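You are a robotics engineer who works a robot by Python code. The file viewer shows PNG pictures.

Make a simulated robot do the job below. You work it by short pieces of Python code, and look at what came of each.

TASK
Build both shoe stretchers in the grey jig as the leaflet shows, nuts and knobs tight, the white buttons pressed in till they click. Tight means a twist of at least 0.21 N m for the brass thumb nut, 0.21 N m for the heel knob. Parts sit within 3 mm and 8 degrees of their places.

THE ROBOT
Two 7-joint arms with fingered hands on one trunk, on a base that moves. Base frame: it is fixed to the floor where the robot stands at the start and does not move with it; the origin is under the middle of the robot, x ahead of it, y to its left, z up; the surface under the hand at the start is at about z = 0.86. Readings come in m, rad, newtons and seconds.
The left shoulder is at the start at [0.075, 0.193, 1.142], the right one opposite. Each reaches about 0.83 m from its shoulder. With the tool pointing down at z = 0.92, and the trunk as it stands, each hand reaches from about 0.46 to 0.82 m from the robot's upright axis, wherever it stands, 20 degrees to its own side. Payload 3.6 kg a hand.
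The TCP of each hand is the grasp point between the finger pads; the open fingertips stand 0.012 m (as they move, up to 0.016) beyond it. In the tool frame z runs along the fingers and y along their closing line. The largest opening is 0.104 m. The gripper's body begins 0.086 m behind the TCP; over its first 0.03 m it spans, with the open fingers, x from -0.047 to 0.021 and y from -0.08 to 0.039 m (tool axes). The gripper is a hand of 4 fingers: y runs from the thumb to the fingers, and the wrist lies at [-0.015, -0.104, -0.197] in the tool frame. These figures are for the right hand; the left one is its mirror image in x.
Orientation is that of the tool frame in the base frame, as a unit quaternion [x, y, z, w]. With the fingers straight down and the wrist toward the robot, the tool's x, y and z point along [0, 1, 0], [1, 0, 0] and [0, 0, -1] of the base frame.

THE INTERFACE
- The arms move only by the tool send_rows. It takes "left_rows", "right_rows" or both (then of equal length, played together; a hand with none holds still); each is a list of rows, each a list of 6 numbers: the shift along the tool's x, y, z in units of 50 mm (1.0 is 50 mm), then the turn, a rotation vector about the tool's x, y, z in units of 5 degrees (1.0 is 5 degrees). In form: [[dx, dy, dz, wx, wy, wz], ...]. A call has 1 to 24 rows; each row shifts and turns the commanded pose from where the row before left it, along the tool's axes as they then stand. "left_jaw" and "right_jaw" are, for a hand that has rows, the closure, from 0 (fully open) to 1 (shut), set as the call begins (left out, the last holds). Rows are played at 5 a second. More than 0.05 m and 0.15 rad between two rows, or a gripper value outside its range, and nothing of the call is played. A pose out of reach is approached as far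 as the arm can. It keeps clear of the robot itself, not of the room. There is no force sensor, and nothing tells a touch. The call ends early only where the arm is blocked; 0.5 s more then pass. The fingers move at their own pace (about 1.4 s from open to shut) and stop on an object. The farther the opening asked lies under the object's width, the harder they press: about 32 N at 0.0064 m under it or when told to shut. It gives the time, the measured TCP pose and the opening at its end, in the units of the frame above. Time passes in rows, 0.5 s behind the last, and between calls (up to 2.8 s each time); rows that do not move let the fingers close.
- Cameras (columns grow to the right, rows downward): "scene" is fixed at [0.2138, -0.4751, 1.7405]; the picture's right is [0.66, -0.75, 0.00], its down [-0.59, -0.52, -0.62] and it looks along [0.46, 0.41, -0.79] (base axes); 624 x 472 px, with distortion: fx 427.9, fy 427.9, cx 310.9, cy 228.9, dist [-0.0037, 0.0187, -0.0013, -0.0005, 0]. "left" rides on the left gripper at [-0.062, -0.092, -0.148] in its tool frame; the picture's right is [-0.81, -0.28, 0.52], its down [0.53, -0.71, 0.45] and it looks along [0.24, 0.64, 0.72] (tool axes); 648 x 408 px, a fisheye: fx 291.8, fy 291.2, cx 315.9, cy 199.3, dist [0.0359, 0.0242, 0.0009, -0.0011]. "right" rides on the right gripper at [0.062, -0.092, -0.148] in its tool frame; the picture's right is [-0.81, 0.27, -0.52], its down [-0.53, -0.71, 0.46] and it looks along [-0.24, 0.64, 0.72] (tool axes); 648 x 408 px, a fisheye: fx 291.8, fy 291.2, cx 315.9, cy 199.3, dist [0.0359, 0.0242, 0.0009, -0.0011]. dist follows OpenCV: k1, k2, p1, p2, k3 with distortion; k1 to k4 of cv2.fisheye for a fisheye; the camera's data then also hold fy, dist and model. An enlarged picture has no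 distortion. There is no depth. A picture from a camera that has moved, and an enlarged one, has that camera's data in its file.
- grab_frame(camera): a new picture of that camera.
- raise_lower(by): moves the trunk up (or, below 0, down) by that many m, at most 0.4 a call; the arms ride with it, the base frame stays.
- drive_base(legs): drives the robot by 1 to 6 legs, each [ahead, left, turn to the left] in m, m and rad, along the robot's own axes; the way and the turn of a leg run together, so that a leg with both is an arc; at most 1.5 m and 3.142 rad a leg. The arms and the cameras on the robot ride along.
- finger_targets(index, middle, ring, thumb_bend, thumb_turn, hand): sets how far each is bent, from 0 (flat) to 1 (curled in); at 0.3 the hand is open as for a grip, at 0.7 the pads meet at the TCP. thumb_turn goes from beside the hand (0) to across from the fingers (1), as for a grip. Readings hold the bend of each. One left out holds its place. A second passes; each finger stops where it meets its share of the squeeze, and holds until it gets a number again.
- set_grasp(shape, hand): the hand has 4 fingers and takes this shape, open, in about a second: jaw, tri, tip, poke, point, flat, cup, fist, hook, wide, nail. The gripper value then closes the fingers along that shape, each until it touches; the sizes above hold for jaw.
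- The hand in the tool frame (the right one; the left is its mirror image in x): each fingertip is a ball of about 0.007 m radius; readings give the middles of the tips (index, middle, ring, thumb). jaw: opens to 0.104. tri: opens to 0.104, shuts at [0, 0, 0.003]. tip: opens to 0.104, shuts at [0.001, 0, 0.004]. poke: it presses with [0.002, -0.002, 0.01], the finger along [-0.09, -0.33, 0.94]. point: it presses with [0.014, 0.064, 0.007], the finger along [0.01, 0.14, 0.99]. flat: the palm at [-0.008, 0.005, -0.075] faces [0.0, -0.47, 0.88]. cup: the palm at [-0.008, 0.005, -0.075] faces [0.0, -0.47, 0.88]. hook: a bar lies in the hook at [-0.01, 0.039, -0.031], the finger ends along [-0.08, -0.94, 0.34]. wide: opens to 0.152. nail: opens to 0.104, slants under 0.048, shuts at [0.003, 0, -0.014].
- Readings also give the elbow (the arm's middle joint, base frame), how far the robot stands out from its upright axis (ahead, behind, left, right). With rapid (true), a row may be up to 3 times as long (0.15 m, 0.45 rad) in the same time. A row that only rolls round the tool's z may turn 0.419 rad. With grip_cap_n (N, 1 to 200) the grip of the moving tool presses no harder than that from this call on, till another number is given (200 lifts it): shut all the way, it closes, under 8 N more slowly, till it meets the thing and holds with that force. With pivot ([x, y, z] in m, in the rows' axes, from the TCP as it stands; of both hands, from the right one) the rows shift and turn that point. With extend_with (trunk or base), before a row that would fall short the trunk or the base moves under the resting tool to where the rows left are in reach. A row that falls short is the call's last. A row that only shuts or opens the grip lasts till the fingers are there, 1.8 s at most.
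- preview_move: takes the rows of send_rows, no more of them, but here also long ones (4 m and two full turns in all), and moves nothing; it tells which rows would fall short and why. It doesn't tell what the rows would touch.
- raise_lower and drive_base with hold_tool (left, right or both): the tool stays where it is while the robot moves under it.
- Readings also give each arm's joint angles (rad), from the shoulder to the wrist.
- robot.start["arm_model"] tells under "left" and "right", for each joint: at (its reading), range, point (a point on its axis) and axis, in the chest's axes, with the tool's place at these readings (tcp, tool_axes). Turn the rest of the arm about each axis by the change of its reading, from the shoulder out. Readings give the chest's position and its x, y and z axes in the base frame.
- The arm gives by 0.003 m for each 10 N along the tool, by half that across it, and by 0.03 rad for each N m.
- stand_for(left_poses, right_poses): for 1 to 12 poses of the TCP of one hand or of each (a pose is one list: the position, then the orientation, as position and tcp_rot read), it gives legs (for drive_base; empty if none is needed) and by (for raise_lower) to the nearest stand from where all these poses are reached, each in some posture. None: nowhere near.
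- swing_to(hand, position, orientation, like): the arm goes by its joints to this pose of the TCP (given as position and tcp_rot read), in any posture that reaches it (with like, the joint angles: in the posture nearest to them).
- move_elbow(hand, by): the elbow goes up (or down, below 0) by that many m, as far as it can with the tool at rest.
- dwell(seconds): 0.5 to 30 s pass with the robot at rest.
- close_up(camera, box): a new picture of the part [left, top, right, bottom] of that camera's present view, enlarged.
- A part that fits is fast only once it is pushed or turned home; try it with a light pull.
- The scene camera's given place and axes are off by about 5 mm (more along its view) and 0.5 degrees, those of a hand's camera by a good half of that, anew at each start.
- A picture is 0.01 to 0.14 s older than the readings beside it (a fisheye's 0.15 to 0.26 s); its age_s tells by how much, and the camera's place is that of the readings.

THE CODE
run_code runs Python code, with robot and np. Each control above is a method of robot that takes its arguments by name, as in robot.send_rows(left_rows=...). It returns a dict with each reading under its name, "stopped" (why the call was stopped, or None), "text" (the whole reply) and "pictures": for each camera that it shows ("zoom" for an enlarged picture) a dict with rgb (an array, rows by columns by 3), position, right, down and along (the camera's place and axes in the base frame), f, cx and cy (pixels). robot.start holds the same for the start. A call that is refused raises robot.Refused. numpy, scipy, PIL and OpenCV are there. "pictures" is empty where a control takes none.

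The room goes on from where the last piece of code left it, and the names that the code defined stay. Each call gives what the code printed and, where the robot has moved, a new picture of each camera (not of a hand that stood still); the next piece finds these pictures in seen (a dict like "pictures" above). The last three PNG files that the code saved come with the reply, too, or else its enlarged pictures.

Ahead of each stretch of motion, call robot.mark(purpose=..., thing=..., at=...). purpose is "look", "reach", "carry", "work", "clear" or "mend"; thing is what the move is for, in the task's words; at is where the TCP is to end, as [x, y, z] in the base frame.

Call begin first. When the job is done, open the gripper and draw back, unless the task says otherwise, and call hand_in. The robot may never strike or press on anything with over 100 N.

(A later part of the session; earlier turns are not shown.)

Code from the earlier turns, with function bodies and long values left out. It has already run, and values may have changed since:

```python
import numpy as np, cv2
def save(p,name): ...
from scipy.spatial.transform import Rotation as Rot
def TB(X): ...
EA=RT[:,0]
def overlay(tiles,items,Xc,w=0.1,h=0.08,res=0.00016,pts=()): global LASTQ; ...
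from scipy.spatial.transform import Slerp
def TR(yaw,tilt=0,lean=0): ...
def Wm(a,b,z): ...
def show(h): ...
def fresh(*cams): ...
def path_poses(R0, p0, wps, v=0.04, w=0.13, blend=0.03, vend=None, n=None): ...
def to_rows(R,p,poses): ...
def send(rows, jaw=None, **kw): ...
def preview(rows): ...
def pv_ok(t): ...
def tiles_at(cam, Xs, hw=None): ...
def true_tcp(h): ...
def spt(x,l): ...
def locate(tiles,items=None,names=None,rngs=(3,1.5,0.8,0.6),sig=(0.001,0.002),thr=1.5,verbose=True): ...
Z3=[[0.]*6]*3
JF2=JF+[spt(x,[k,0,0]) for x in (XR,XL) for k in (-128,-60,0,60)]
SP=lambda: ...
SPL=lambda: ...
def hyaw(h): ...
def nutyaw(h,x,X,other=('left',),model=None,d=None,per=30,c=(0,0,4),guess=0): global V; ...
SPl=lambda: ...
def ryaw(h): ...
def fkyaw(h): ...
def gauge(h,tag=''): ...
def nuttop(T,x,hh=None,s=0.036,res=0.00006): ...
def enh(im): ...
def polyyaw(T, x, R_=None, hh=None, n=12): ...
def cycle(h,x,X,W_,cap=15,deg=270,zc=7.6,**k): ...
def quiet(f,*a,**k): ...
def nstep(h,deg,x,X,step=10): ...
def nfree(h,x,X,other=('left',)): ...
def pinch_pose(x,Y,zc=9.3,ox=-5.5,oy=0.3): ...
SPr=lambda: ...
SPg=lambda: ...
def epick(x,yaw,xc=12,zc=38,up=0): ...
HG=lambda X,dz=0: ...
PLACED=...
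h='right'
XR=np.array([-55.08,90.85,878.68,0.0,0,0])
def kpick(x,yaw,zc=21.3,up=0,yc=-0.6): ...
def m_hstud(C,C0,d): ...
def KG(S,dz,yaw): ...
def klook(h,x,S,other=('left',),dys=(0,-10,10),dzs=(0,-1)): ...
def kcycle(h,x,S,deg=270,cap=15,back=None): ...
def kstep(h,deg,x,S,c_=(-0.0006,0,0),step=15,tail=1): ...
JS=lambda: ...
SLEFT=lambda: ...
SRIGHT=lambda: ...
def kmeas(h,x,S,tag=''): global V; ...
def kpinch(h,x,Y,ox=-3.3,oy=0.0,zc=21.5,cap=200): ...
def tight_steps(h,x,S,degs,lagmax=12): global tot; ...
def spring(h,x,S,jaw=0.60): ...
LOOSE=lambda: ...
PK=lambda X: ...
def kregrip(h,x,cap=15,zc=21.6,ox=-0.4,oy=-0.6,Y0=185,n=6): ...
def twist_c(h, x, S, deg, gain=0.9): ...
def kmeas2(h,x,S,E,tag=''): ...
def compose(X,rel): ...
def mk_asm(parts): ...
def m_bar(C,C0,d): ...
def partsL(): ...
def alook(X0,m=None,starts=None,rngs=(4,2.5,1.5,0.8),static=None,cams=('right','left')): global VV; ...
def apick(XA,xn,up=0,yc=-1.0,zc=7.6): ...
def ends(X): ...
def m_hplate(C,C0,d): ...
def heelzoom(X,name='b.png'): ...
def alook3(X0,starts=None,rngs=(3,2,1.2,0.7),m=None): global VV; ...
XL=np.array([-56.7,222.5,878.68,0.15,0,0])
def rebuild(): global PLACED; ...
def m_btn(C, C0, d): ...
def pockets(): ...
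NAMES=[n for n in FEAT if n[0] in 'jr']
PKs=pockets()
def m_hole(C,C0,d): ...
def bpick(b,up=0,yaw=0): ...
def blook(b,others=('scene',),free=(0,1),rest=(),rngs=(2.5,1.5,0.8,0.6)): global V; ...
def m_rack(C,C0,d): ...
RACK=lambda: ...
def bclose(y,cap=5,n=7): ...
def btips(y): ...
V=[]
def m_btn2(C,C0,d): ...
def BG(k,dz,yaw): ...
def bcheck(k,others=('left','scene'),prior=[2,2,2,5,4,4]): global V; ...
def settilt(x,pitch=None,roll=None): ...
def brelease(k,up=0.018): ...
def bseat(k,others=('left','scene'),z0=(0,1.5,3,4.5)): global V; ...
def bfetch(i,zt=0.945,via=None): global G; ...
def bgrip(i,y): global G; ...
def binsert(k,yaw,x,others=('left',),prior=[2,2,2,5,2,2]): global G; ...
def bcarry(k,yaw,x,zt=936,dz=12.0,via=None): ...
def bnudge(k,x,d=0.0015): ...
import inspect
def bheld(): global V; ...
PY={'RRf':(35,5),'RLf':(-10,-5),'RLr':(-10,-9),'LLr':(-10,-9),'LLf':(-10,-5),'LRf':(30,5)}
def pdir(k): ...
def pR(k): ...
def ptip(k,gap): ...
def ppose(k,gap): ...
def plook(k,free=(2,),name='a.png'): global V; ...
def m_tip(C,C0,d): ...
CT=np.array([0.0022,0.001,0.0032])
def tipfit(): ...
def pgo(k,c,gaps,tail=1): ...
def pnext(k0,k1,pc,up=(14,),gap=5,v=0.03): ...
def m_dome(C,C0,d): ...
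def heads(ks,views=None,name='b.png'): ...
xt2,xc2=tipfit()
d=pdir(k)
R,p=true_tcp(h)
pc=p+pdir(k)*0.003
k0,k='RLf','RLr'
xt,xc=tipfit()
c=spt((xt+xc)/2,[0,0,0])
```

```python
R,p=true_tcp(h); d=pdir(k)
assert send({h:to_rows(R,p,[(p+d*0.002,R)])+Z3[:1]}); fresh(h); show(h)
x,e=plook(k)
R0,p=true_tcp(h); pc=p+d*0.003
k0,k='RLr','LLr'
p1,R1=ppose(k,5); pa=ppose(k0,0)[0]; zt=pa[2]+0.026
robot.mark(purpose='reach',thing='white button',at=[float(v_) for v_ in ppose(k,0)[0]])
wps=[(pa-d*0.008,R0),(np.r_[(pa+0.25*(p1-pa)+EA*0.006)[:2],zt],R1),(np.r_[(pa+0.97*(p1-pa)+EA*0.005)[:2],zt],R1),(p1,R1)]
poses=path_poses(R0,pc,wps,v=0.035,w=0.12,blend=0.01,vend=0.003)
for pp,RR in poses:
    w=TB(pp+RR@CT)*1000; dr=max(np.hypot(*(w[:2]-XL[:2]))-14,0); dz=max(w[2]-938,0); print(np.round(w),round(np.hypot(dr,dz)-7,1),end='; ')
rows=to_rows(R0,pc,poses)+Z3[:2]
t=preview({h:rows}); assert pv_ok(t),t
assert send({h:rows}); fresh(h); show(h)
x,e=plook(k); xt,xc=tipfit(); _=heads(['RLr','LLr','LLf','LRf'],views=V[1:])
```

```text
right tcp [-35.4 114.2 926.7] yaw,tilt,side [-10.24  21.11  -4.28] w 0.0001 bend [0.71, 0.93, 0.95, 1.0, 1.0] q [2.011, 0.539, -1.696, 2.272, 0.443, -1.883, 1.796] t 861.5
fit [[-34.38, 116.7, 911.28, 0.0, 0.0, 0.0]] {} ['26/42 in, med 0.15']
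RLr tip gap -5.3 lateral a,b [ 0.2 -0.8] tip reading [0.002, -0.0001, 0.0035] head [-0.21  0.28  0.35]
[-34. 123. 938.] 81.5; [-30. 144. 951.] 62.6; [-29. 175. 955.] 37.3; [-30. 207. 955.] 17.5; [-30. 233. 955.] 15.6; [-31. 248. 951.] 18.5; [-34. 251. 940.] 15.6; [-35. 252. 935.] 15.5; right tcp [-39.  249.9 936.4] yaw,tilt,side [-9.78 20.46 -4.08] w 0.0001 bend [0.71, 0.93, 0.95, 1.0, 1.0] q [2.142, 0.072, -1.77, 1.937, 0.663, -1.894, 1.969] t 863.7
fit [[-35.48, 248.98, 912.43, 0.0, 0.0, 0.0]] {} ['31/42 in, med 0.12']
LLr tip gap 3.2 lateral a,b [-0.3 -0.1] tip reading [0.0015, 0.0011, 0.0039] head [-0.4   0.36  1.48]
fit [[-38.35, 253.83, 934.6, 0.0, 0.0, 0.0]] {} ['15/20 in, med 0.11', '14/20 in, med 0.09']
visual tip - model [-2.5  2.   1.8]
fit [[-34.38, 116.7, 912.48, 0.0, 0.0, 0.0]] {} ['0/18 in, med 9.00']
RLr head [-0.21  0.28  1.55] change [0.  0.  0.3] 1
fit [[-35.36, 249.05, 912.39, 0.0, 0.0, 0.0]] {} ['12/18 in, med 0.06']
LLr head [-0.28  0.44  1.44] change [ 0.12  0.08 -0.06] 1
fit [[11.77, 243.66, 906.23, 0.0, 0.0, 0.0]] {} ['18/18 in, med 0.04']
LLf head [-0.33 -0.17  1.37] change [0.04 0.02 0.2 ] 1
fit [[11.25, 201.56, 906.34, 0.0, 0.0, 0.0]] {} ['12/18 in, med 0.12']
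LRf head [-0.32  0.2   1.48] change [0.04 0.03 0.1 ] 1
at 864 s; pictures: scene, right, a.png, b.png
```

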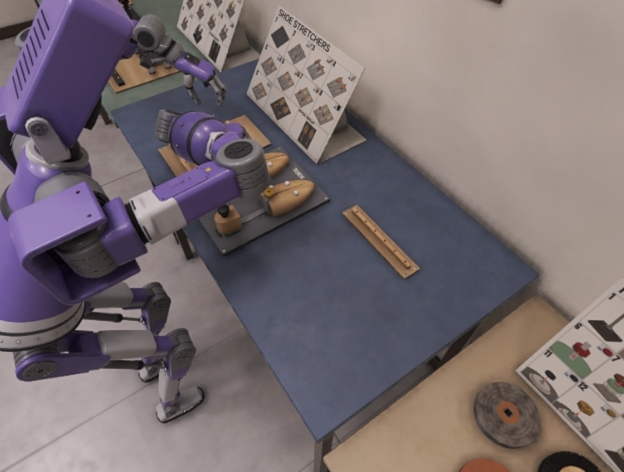

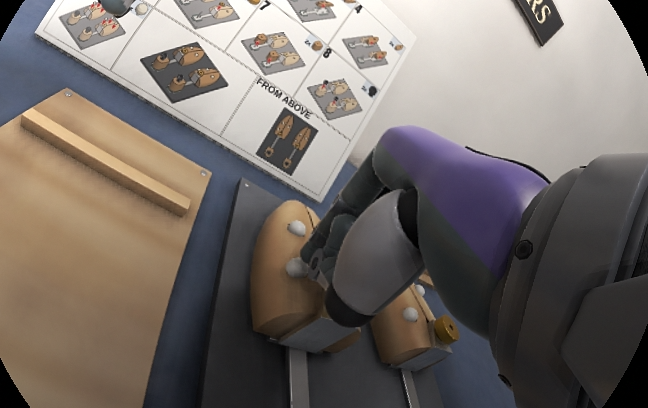

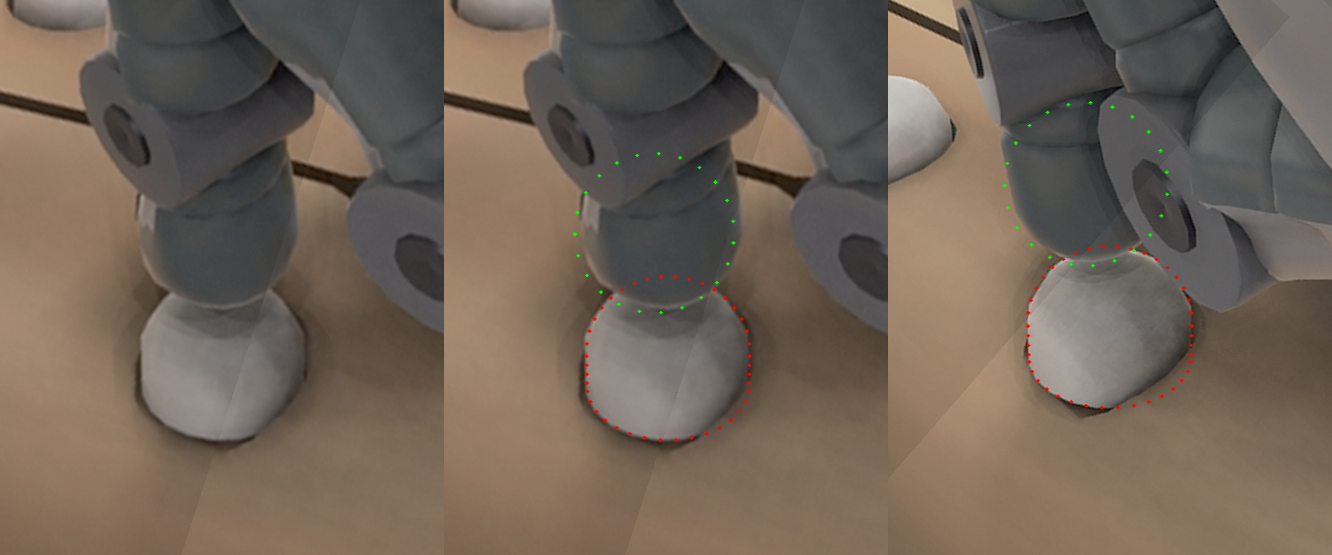

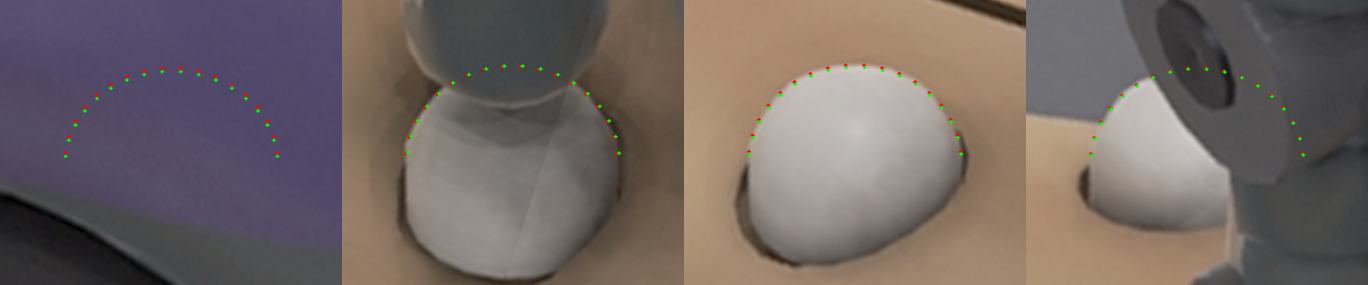

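```python
c=spt((xt+xc)/2,[0,0,0])
pgo(k,c,[2.5,0.3,-2,-4.3,-6.5],tail=1)
x,e=plook(k); _=heads(['LLf','LRf'],views=V[1:])
```

```text
right tcp [-40.6 248.1 928.3] yaw,tilt,side [-10.45  21.24  -3.62] w 0.0001 bend [0.71, 0.93, 0.95, 1.0, 1.0] q [2.124, 0.072, -1.789, 1.937, 0.634, -1.899, 1.99] t 865.0
fit [[-35.48, 248.98, 911.72, 0.0, 0.0, 0.0]] {} ['23/42 in, med 0.17']
LLr tip gap -4.2 lateral a,b [ 0.9 -0.9] tip reading [0.0015, 0.0011, 0.0039] head [-0.4   0.36  0.77]
fit [[11.82, 243.71, 906.17, 0.0, 0.0, 0.0]] {} ['18/18 in, med 0.03']
LLf head [-0.28 -0.13  1.31] change [0.09 0.06 0.14] 1
fit [[11.55, 201.77, 905.68, 0.0, 0.0, 0.0]] {} ['12/18 in, med 0.20']
LRf head [-0.02  0.4   0.82] change [ 0.34  0.24 -0.56] 1
at 865 s; pictures: scene, right, a.png, b.png
```

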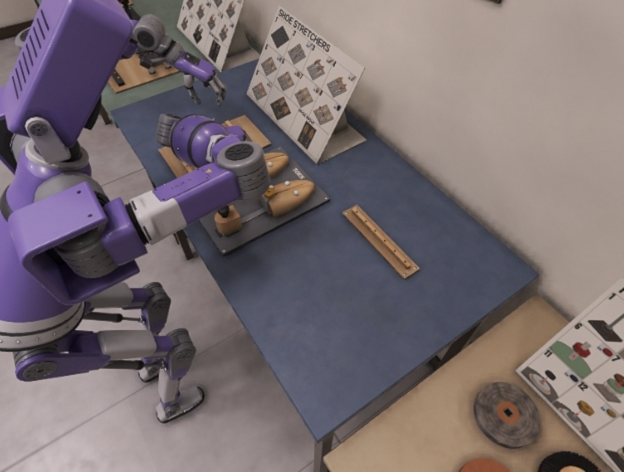

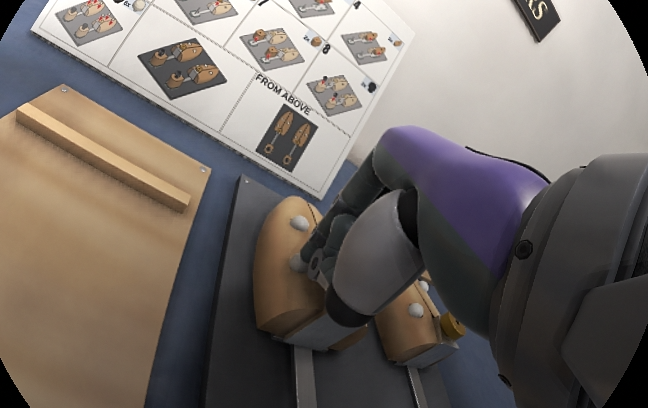

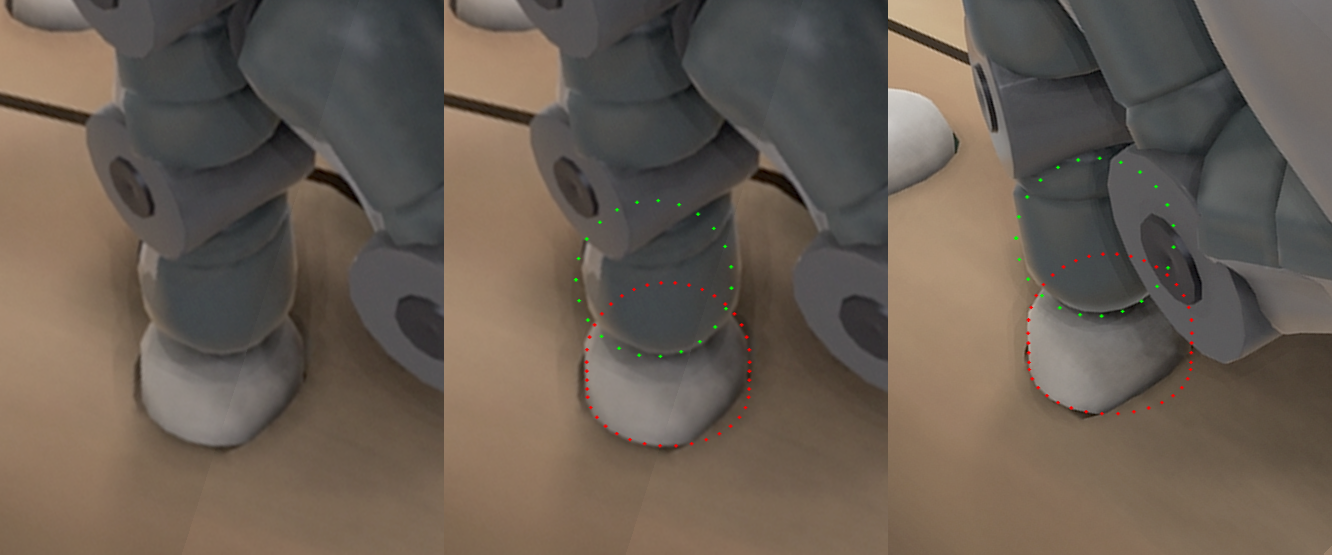

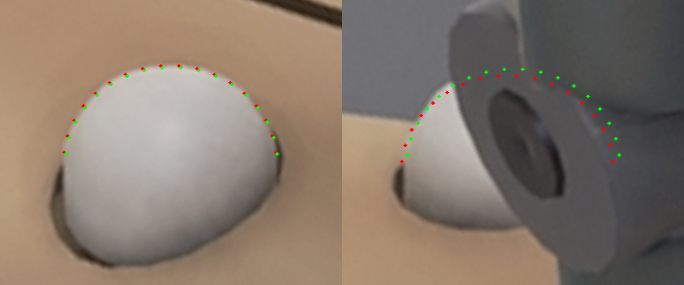

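```python
R,p=true_tcp(h); d=pdir(k)
assert send({h:to_rows(R,p,[(p+d*0.002,R)])+Z3[:1]}); fresh(h)
x,e=plook(k)
R,p=true_tcp(h); pc=p+pdir(k)*0.003
k0,k='LLr','LLf'
pnext(k0,k,pc,up=(11,))
x,e=plook(k); xt,xc=tipfit(); _=heads(['LLr','LLf','LRf','RLr'])
```

```text
fit [[-35.48, 248.98, 911.52, 0.0, 0.0, 0.0]] {} ['24/42 in, med 0.14']
LLr tip gap -5.2 lateral a,b [ 0.6 -1.2] tip reading [0.0015, 0.0011, 0.0039] head [-0.4   0.36  0.57]
right tcp [  8.4 240.8 930.3] yaw,tilt,side [-10.01  20.22  -0.29] w 0.0001 bend [0.71, 0.93, 0.95, 1.0, 1.0] q [2.145, 0.154, -1.778, 1.855, 0.607, -1.714, 1.909] t 867.0
fit [[11.73, 243.64, 906.2, 0.0, 0.0, 0.0]] {} ['35/42 in, med 0.07']
LLf tip gap 3.0 lateral a,b [ 1.2 -1.6] tip reading [0.0015, 0.0011, 0.0039] head [-0.37 -0.19  1.34]
fit [[11.62, 244.39, 926.91, 0.0, 0.0, 0.0]] {} ['12/20 in, med 0.22', '14/20 in, med 0.14']
visual tip - model [-1.3  0.7  0.4]
fit [[-35.54, 248.95, 911.32, 0.0, 0.0, 0.0]] {} ['18/18 in, med 0.03', '18/18 in, med 0.05']
LLr head [-0.47  0.34  0.37] change [-0.07 -0.02 -1.13] 2
fit [[11.7, 243.59, 906.02, 0.0, 0.0, 0.0]] {} ['18/18 in, med 0.06', '18/18 in, med 0.08']
LLf head [-0.41 -0.24  1.16] change [-0.04 -0.05 -0.01] 2
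fit [[10.91, 201.31, 907.29, 0.0, 0.0, 0.0]] {} ['8/18 in, med 0.36']
LRf head [-0.66 -0.05  2.43] change [-0.3  -0.21  1.05] 1
fit [[-34.49, 116.64, 910.81, 0.0, 0.0, 0.0]] {} ['18/18 in, med 0.07', '10/18 in, med 0.18']
RLr head [-0.33  0.21 -0.12] change [-0.11 -0.07 -1.37] 2
at 867 s; pictures: scene, right, a.png, b.png
```

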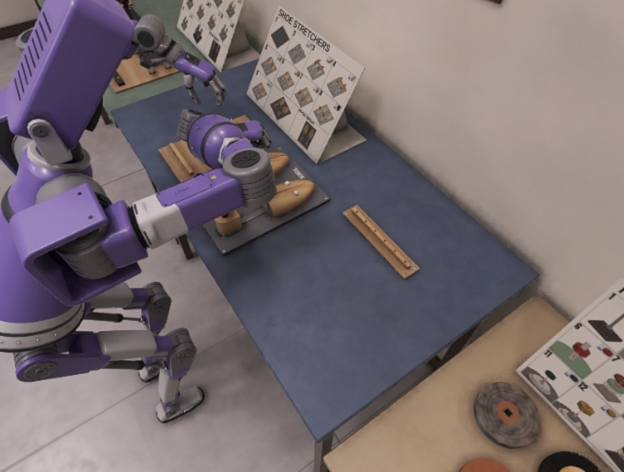

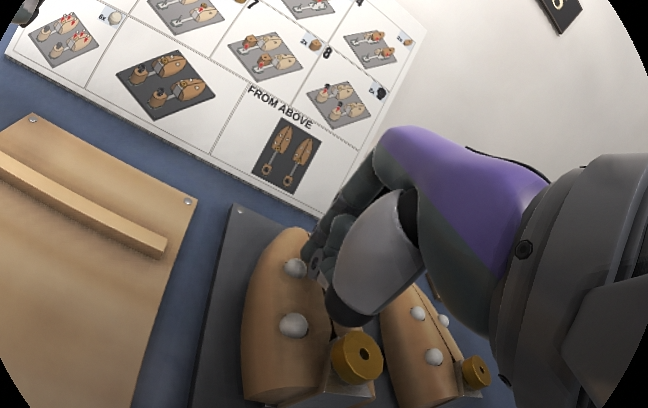

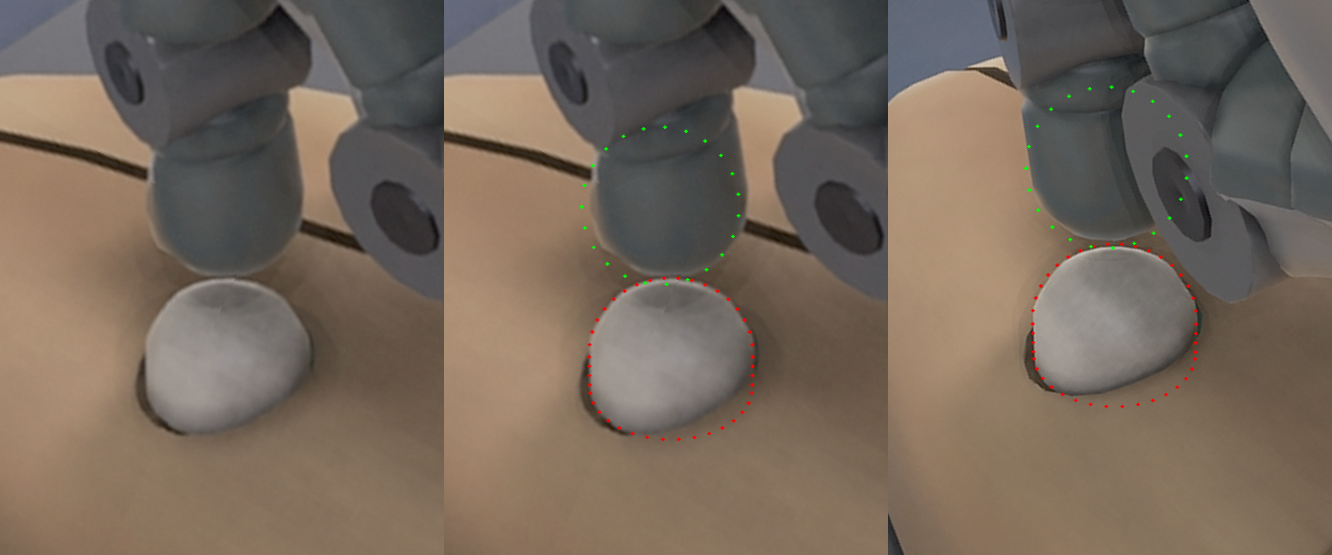

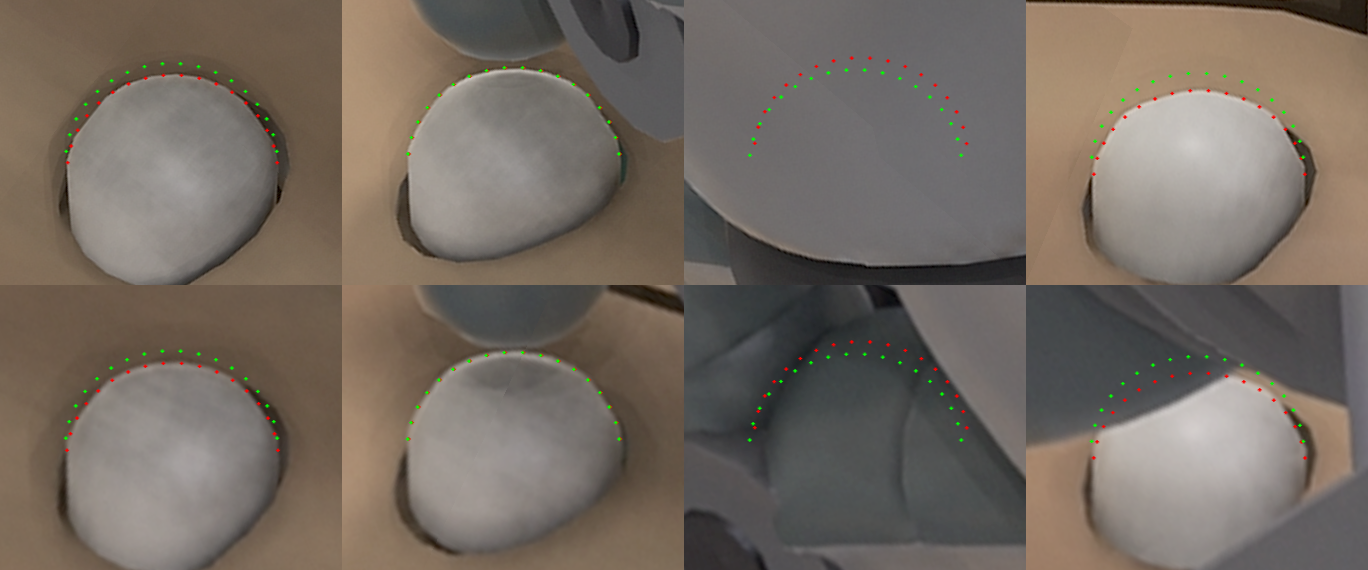

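```python
c=spt((xt+xc)/2,[0,0,0])
pgo(k,c,[1.5,-1,-3.5,-6,-8.2],tail=1)
x,e=plook(k); _=heads(['LLr'])
```

```text
right tcp [  8.1 242.  923.1] yaw,tilt,side [-10.26  20.22   0.59] w 0.0001 bend [0.71, 0.93, 0.95, 1.0, 1.0] q [2.126, 0.155, -1.784, 1.855, 0.585, -1.705, 1.923] t 868.3
fit [[11.73, 243.64, 906.65, 0.0, 0.0, 0.0]] {} ['15/42 in, med 0.30']
LLf tip gap -4.2 lateral a,b [0.3 0.3] tip reading [0.0015, 0.0011, 0.0039] head [-0.37 -0.19  1.79]
fit [[-35.48, 248.92, 911.22, 0.0, 0.0, 0.0]] {} ['18/18 in, med 0.05', '18/18 in, med 0.09']
LLr head [-0.4   0.31  0.27] change [-0.   -0.05 -1.24] 2
at 868 s; pictures: scene, right, a.png, b.png
```

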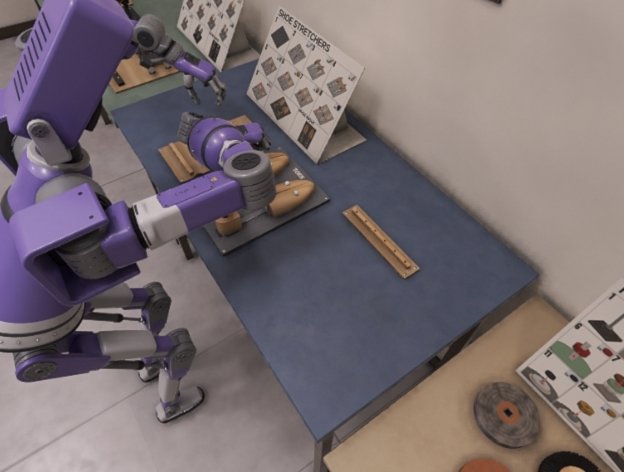

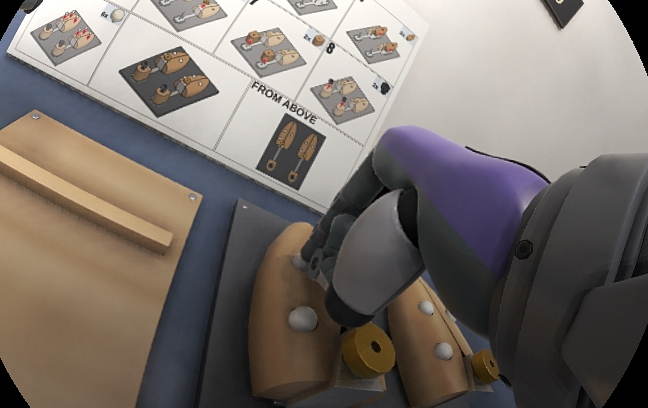

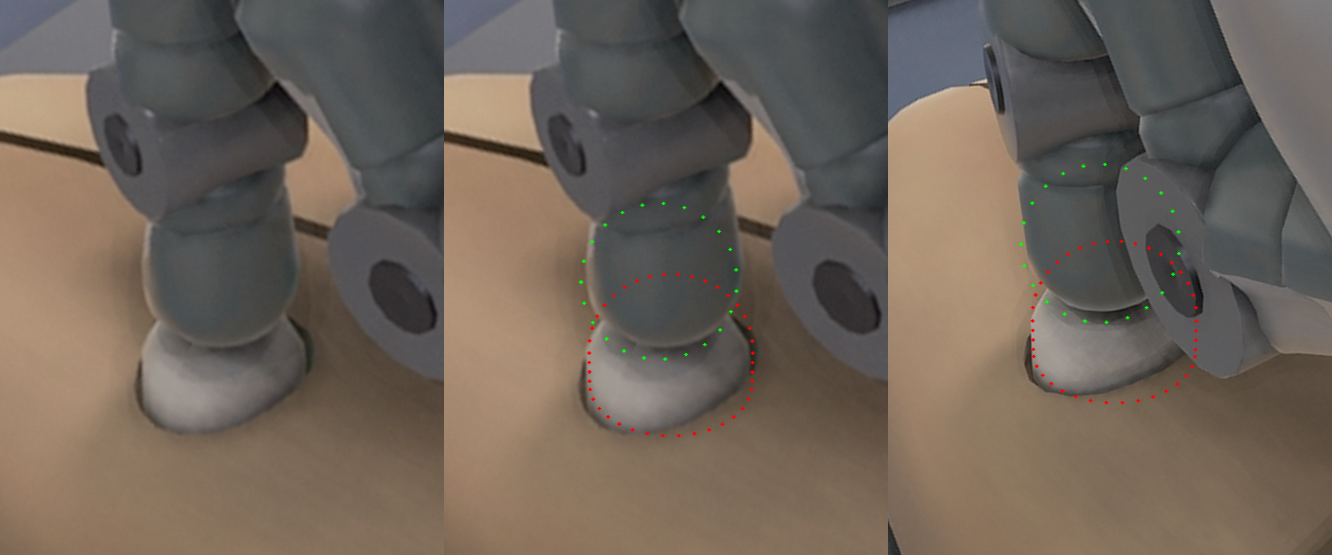

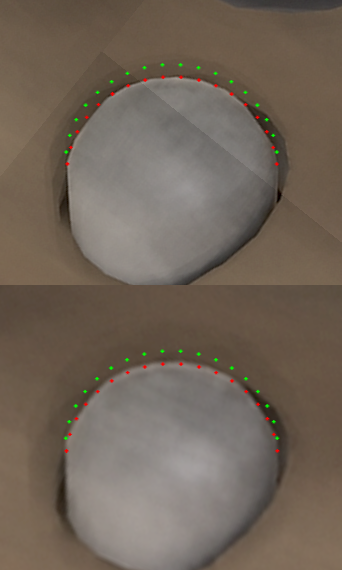

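```python
R,p=true_tcp(h); pc=p+pdir(k)*0.004
k0,k='LLf','LRf'
pnext(k0,k,pc,up=(22,))
x,e=plook(k); xt,xc=tipfit(); _=heads(['LLr','LLf','LRf'])
```

```text
right tcp [  9.3 195.1 930.7] yaw,tilt,side [30.08 21.31 10.29] w 0.0001 bend [0.71, 0.93, 0.95, 1.0, 1.0] q [2.14, 0.73, -1.834, 2.03, 0.524, -0.649, 1.4] t 871.0
fit [[11.21, 201.53, 906.27, 0.0, 0.0, 0.0]] {} ['27/42 in, med 0.06']
LRf tip gap 4.2 lateral a,b [-0.2  0.5] tip reading [0.0015, 0.0011, 0.0039] head [-0.36  0.16  1.41]
fit [[8.96, 200.08, 929.63, 0.0, 0.0, 0.0]] {} ['12/20 in, med 0.12', '12/20 in, med 0.23']
visual tip - model [-2.1 -0.3  1.8]
fit [[-35.24, 248.52, 910.98, 0.0, 0.0, 0.0]] {} ['16/18 in, med 0.04', '18/18 in, med 0.06']
LLr head [-0.16 -0.1   0.03] change [ 0.23 -0.46 -1.47] 2
fit [[11.78, 243.74, 905.04, 0.0, 0.0, 0.0]] {} ['18/18 in, med 0.05', '18/18 in, med 0.05']
LLf head [-0.33 -0.1   0.18] change [ 0.04  0.09 -0.99] 2
fit [[11.17, 201.48, 906.24, 0.0, 0.0, 0.0]] {} ['17/18 in, med 0.03', '18/18 in, med 0.04']
LRf head [-0.4   0.12  1.38] change [-0.04 -0.05 -0.  ] 2
at 871 s; pictures: scene, right, a.png, b.png
```

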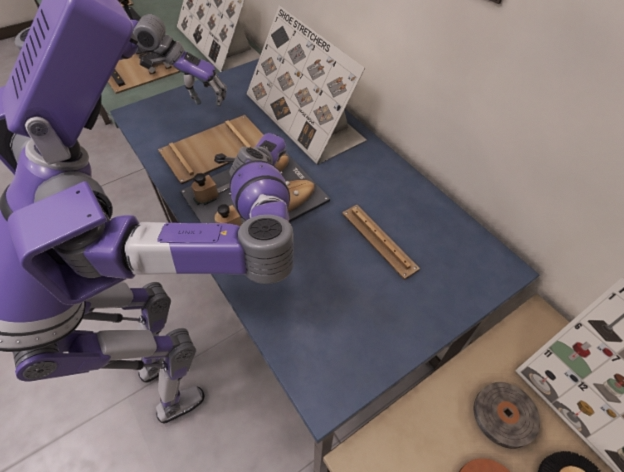

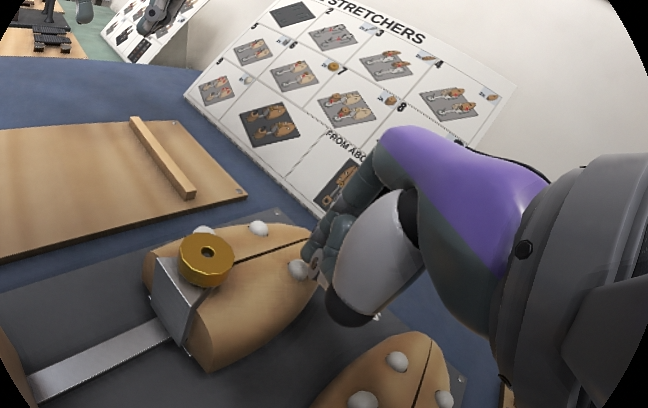

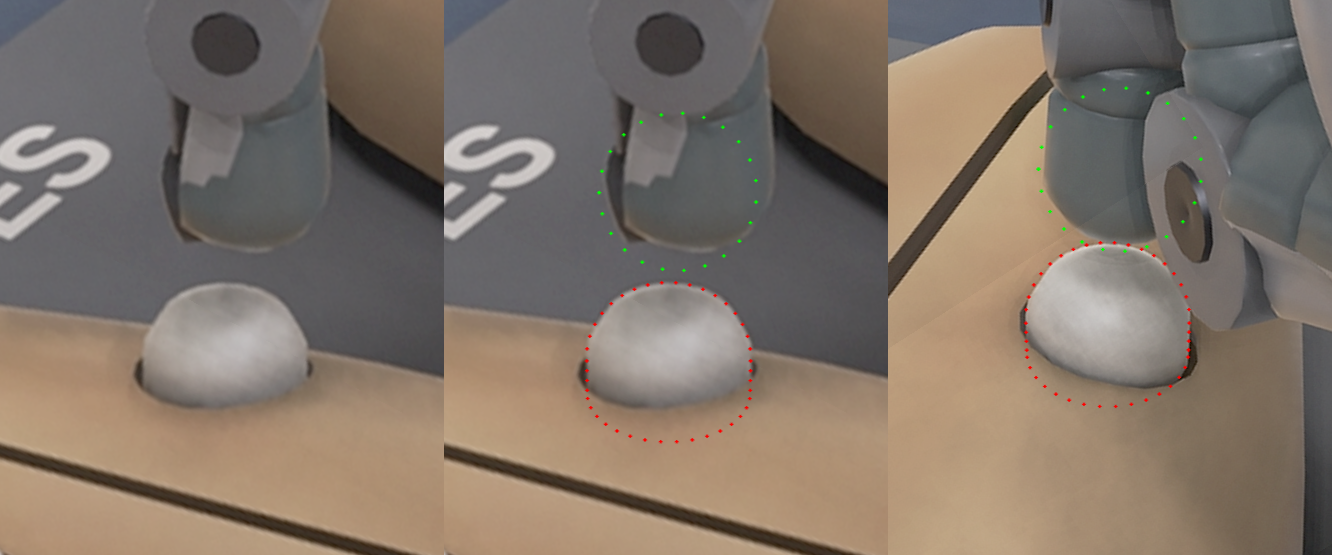

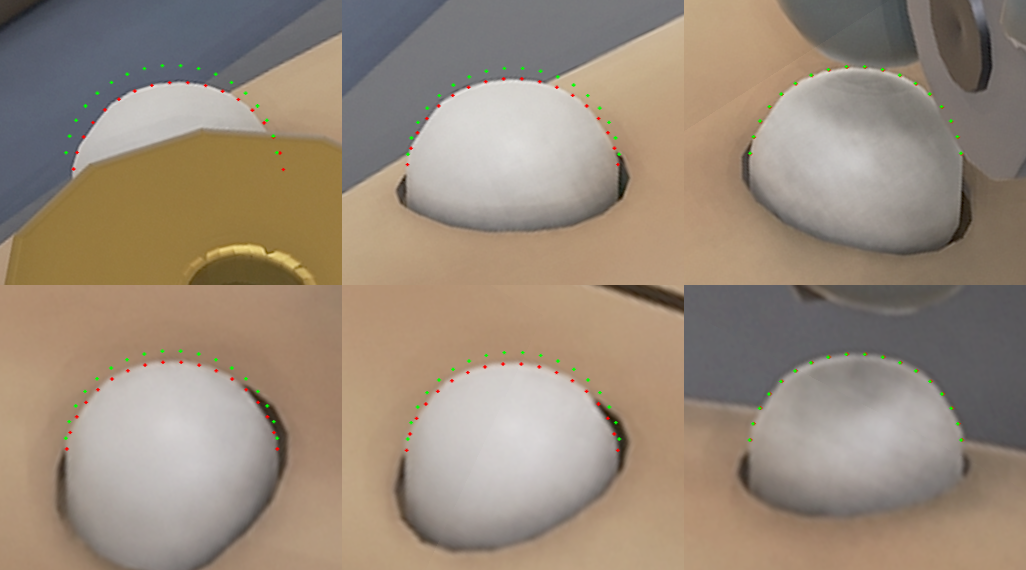

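```python
c=spt((xt+xc)/2,[0,0,0])
pgo(k,c,[2.5,0,-2.7,-5.4,-7.8],tail=1)
x,e=plook(k); _=heads(['LLr','LLf'])
```

```text
right tcp [ 11.8 196.2 920.3] yaw,tilt,side [29.67 22.21  9.92] w 0.0001 bend [0.71, 0.93, 0.95, 1.0, 1.0] q [2.089, 0.726, -1.815, 2.023, 0.457, -0.661, 1.421] t 872.7
fit [[11.21, 201.53, 905.06, 0.0, 0.0, 0.0]] {} ['22/42 in, med 0.16']
LRf tip gap -5.5 lateral a,b [2.1 0.3] tip reading [0.0015, 0.0011, 0.0039] head [-0.36  0.16  0.21]
fit [[-35.21, 248.5, 910.98, 0.0, 0.0, 0.0]] {} ['13/18 in, med 0.04', '18/18 in, med 0.05']
LLr head [-0.13 -0.11  0.03] change [ 0.27 -0.48 -1.48] 2
fit [[11.81, 243.7, 905.02, 0.0, 0.0, 0.0]] {} ['17/18 in, med 0.06', '18/18 in, med 0.04']
LLf head [-0.29 -0.14  0.17] change [ 0.08  0.05 -1.  ] 2
at 873 s; pictures: scene, right, a.png, b.png
```

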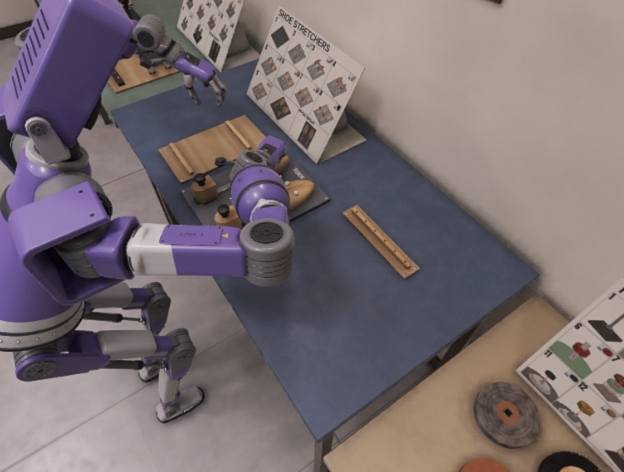

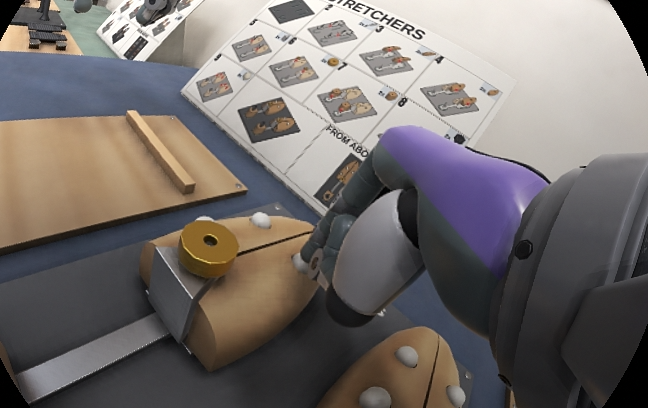

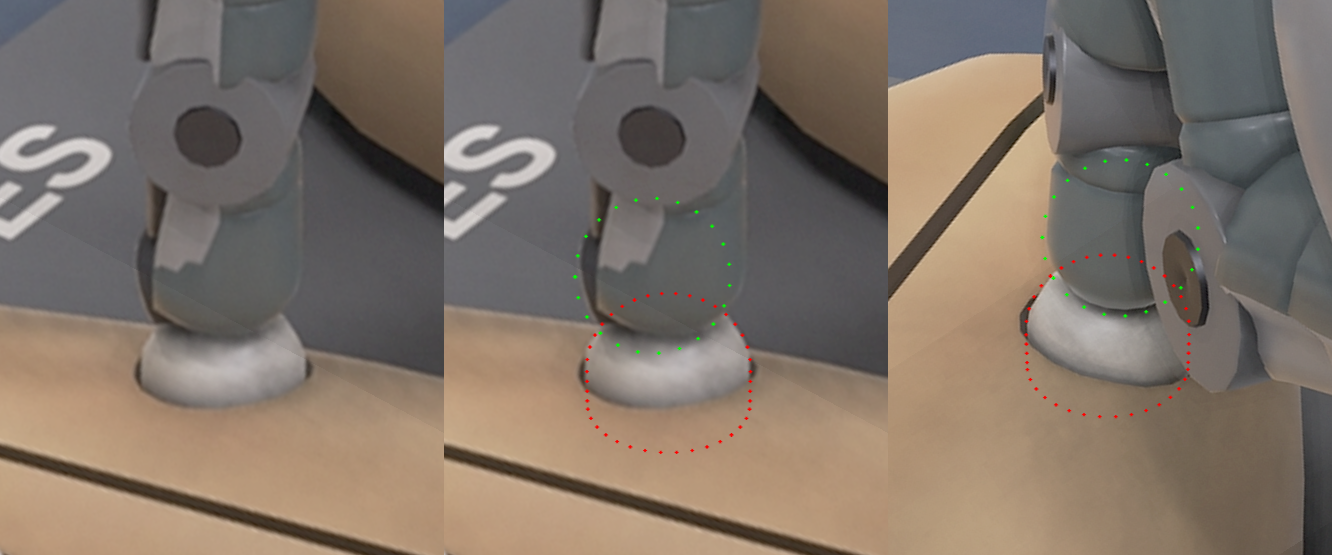

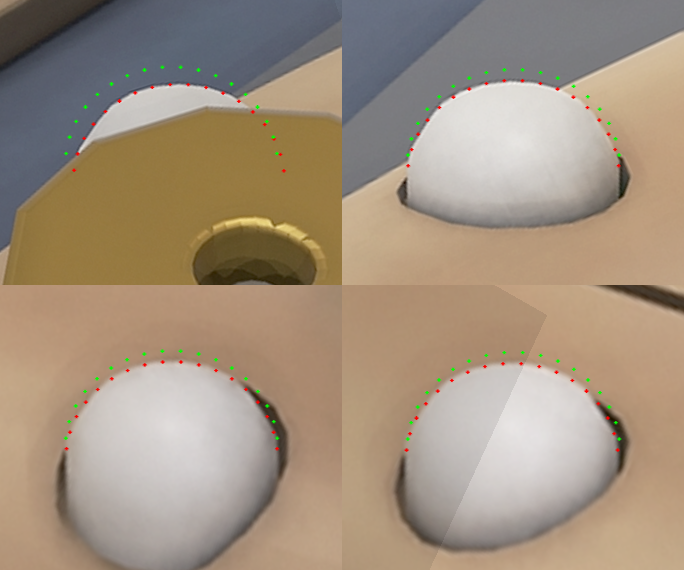

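```python
R0,p=true_tcp(h); pc=p+pdir(k)*0.003; pa=ppose(k,0)[0]
p1=Wm(np.array([-40,-30,1020])) if False else None
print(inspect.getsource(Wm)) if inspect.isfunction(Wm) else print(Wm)
p1=spt(np.array([-50,-20,1015,0,0,0.]),[0,0,0]); R1=TR(25,0,0)
robot.mark(purpose='clear',thing='white button',at=[float(v) for v in p1])
S=Slerp([0,1],Rot.from_matrix([R0,R1]))
wps=[(pa-pdir(k)*0.012,R0),(np.r_[(pa+0.2*(p1-pa))[:2],0.985],S(0.25).as_matrix()),(p1,R1)]
rows=to_rows(R0,pc,path_poses(R0,pc,wps,v=0.04,w=0.12,blend=0.02,vend=0.01))+Z3[:1]
t=preview({h:rows}); assert pv_ok(t),t
assert send({h:rows}); fresh(h,'left','scene'); show(h)
V=[]
for cam in (h,'left'):
    T=tiles_at(cam,[spt(v,[0,0,5]) for v in PKs.values()]+list(JF2)+[spt(X,[dx,dy,dz]) for X in (XL,XR) for dx,dy,dz in ((120,0,10),(0,30,10),(0,-30,10),(-70,0,0),(0,0,55),(-128,0,70),(-128,0,20),(-150,0,0))])
    locate(T,SP(),NAMES,rngs=(4,2.5,1.5,0.8,0.6)); V.append(T)
HF=heads(list(PY))
```

```text
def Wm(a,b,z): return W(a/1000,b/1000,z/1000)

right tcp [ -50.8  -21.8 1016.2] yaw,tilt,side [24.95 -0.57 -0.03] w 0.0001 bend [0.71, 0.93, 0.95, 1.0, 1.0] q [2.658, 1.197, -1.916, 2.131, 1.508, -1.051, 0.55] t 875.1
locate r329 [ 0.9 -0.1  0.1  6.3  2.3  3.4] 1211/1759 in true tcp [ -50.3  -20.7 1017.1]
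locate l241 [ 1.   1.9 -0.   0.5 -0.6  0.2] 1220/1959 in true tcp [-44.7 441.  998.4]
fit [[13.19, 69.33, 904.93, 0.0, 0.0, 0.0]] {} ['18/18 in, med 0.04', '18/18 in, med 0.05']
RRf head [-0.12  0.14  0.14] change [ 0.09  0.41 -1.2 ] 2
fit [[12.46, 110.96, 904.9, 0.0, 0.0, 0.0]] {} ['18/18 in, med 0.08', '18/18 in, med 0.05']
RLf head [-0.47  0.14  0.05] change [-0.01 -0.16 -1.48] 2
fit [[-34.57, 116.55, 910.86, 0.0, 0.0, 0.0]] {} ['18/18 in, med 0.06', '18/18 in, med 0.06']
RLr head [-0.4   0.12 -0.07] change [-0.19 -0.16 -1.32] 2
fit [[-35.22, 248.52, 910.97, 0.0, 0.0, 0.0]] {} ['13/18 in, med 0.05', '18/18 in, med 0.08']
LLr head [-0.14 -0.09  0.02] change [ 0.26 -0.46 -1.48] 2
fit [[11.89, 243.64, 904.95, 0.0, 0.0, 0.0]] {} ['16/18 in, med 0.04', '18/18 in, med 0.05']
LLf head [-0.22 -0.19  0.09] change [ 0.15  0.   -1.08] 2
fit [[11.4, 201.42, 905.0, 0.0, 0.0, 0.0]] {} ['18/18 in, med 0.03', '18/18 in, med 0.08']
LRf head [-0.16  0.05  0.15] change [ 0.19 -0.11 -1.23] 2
at 875 s; pictures: scene, right
```

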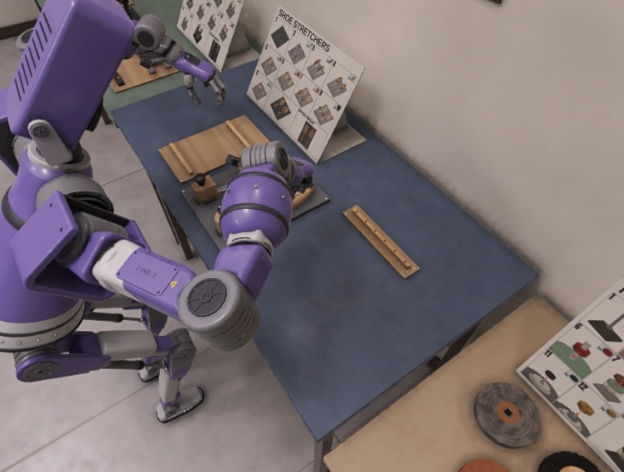

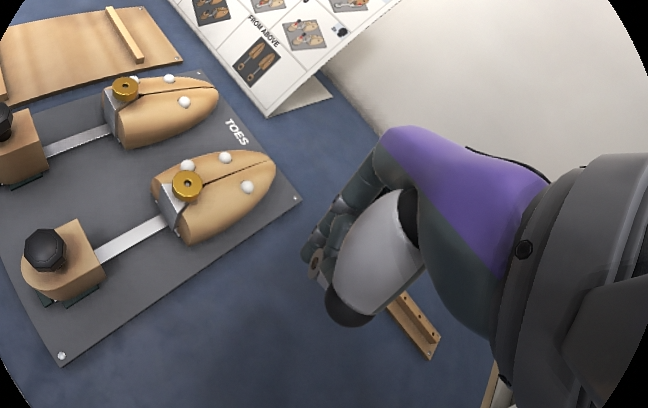

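```python
za=robot.close_up(camera='right',box=[228,30,288,90])['pictures']['zoom']['rgb']
zb=robot.close_up(camera='right',box=[0,40,310,350])['pictures']['zoom']['rgb']
save(np.hstack([za,zb]),'a.png')
ims=[]
for X in (XL,XR):
    ims.append(np.hstack([overlay(T,[],spt(X,[-10,0,30]),0.33,0.17,0.0004) for T in V]))
save(np.vstack(ims),'b.png')
print([(m.__name__,np.round(x_,1).tolist()) for m,x_,d_ in PLACED])
```

```text
[('m', [-56.0, 222.4, 878.7, 0.4, 0.0, 0.0]), ('m', [-56.7, 222.0, 878.7, 0.3, 0.0, 0.0]), ('m', [-55.5, 90.6, 878.6, -0.7, -0.0, 0.1]), ('m', [-55.0, 90.1, 878.8, 0.1, 0.1, 0.3]), ('m_wedge', [-56.7, 222.5, 878.7, 0.1, 0.0, 0.0]), ('m_wedge', [-55.1, 91.0, 878.7, -3.7, 0.0, 0.0]), ('m_nut', [-56.7, 222.5, 924.6, 23.4, 0.0, 0.0]), ('m_nut', [-55.1, 91.1, 924.6, 12.2, 0.0, 0.0]), ('m_heel', [-185.1, 222.2, 878.7, 0.1, 0.0, 0.0]), ('m_heel', [-183.1, 91.2, 878.7, -0.1, 0.0, 0.0]), ('m_knob', [-184.9, 222.2, 926.1, 112.4, 0.0, 0.0]), ('m_knob', [-183.3, 90.8, 926.1, 13.6, 0.0, 0.0])]
at 875 s; pictures: a.png, b.png
```

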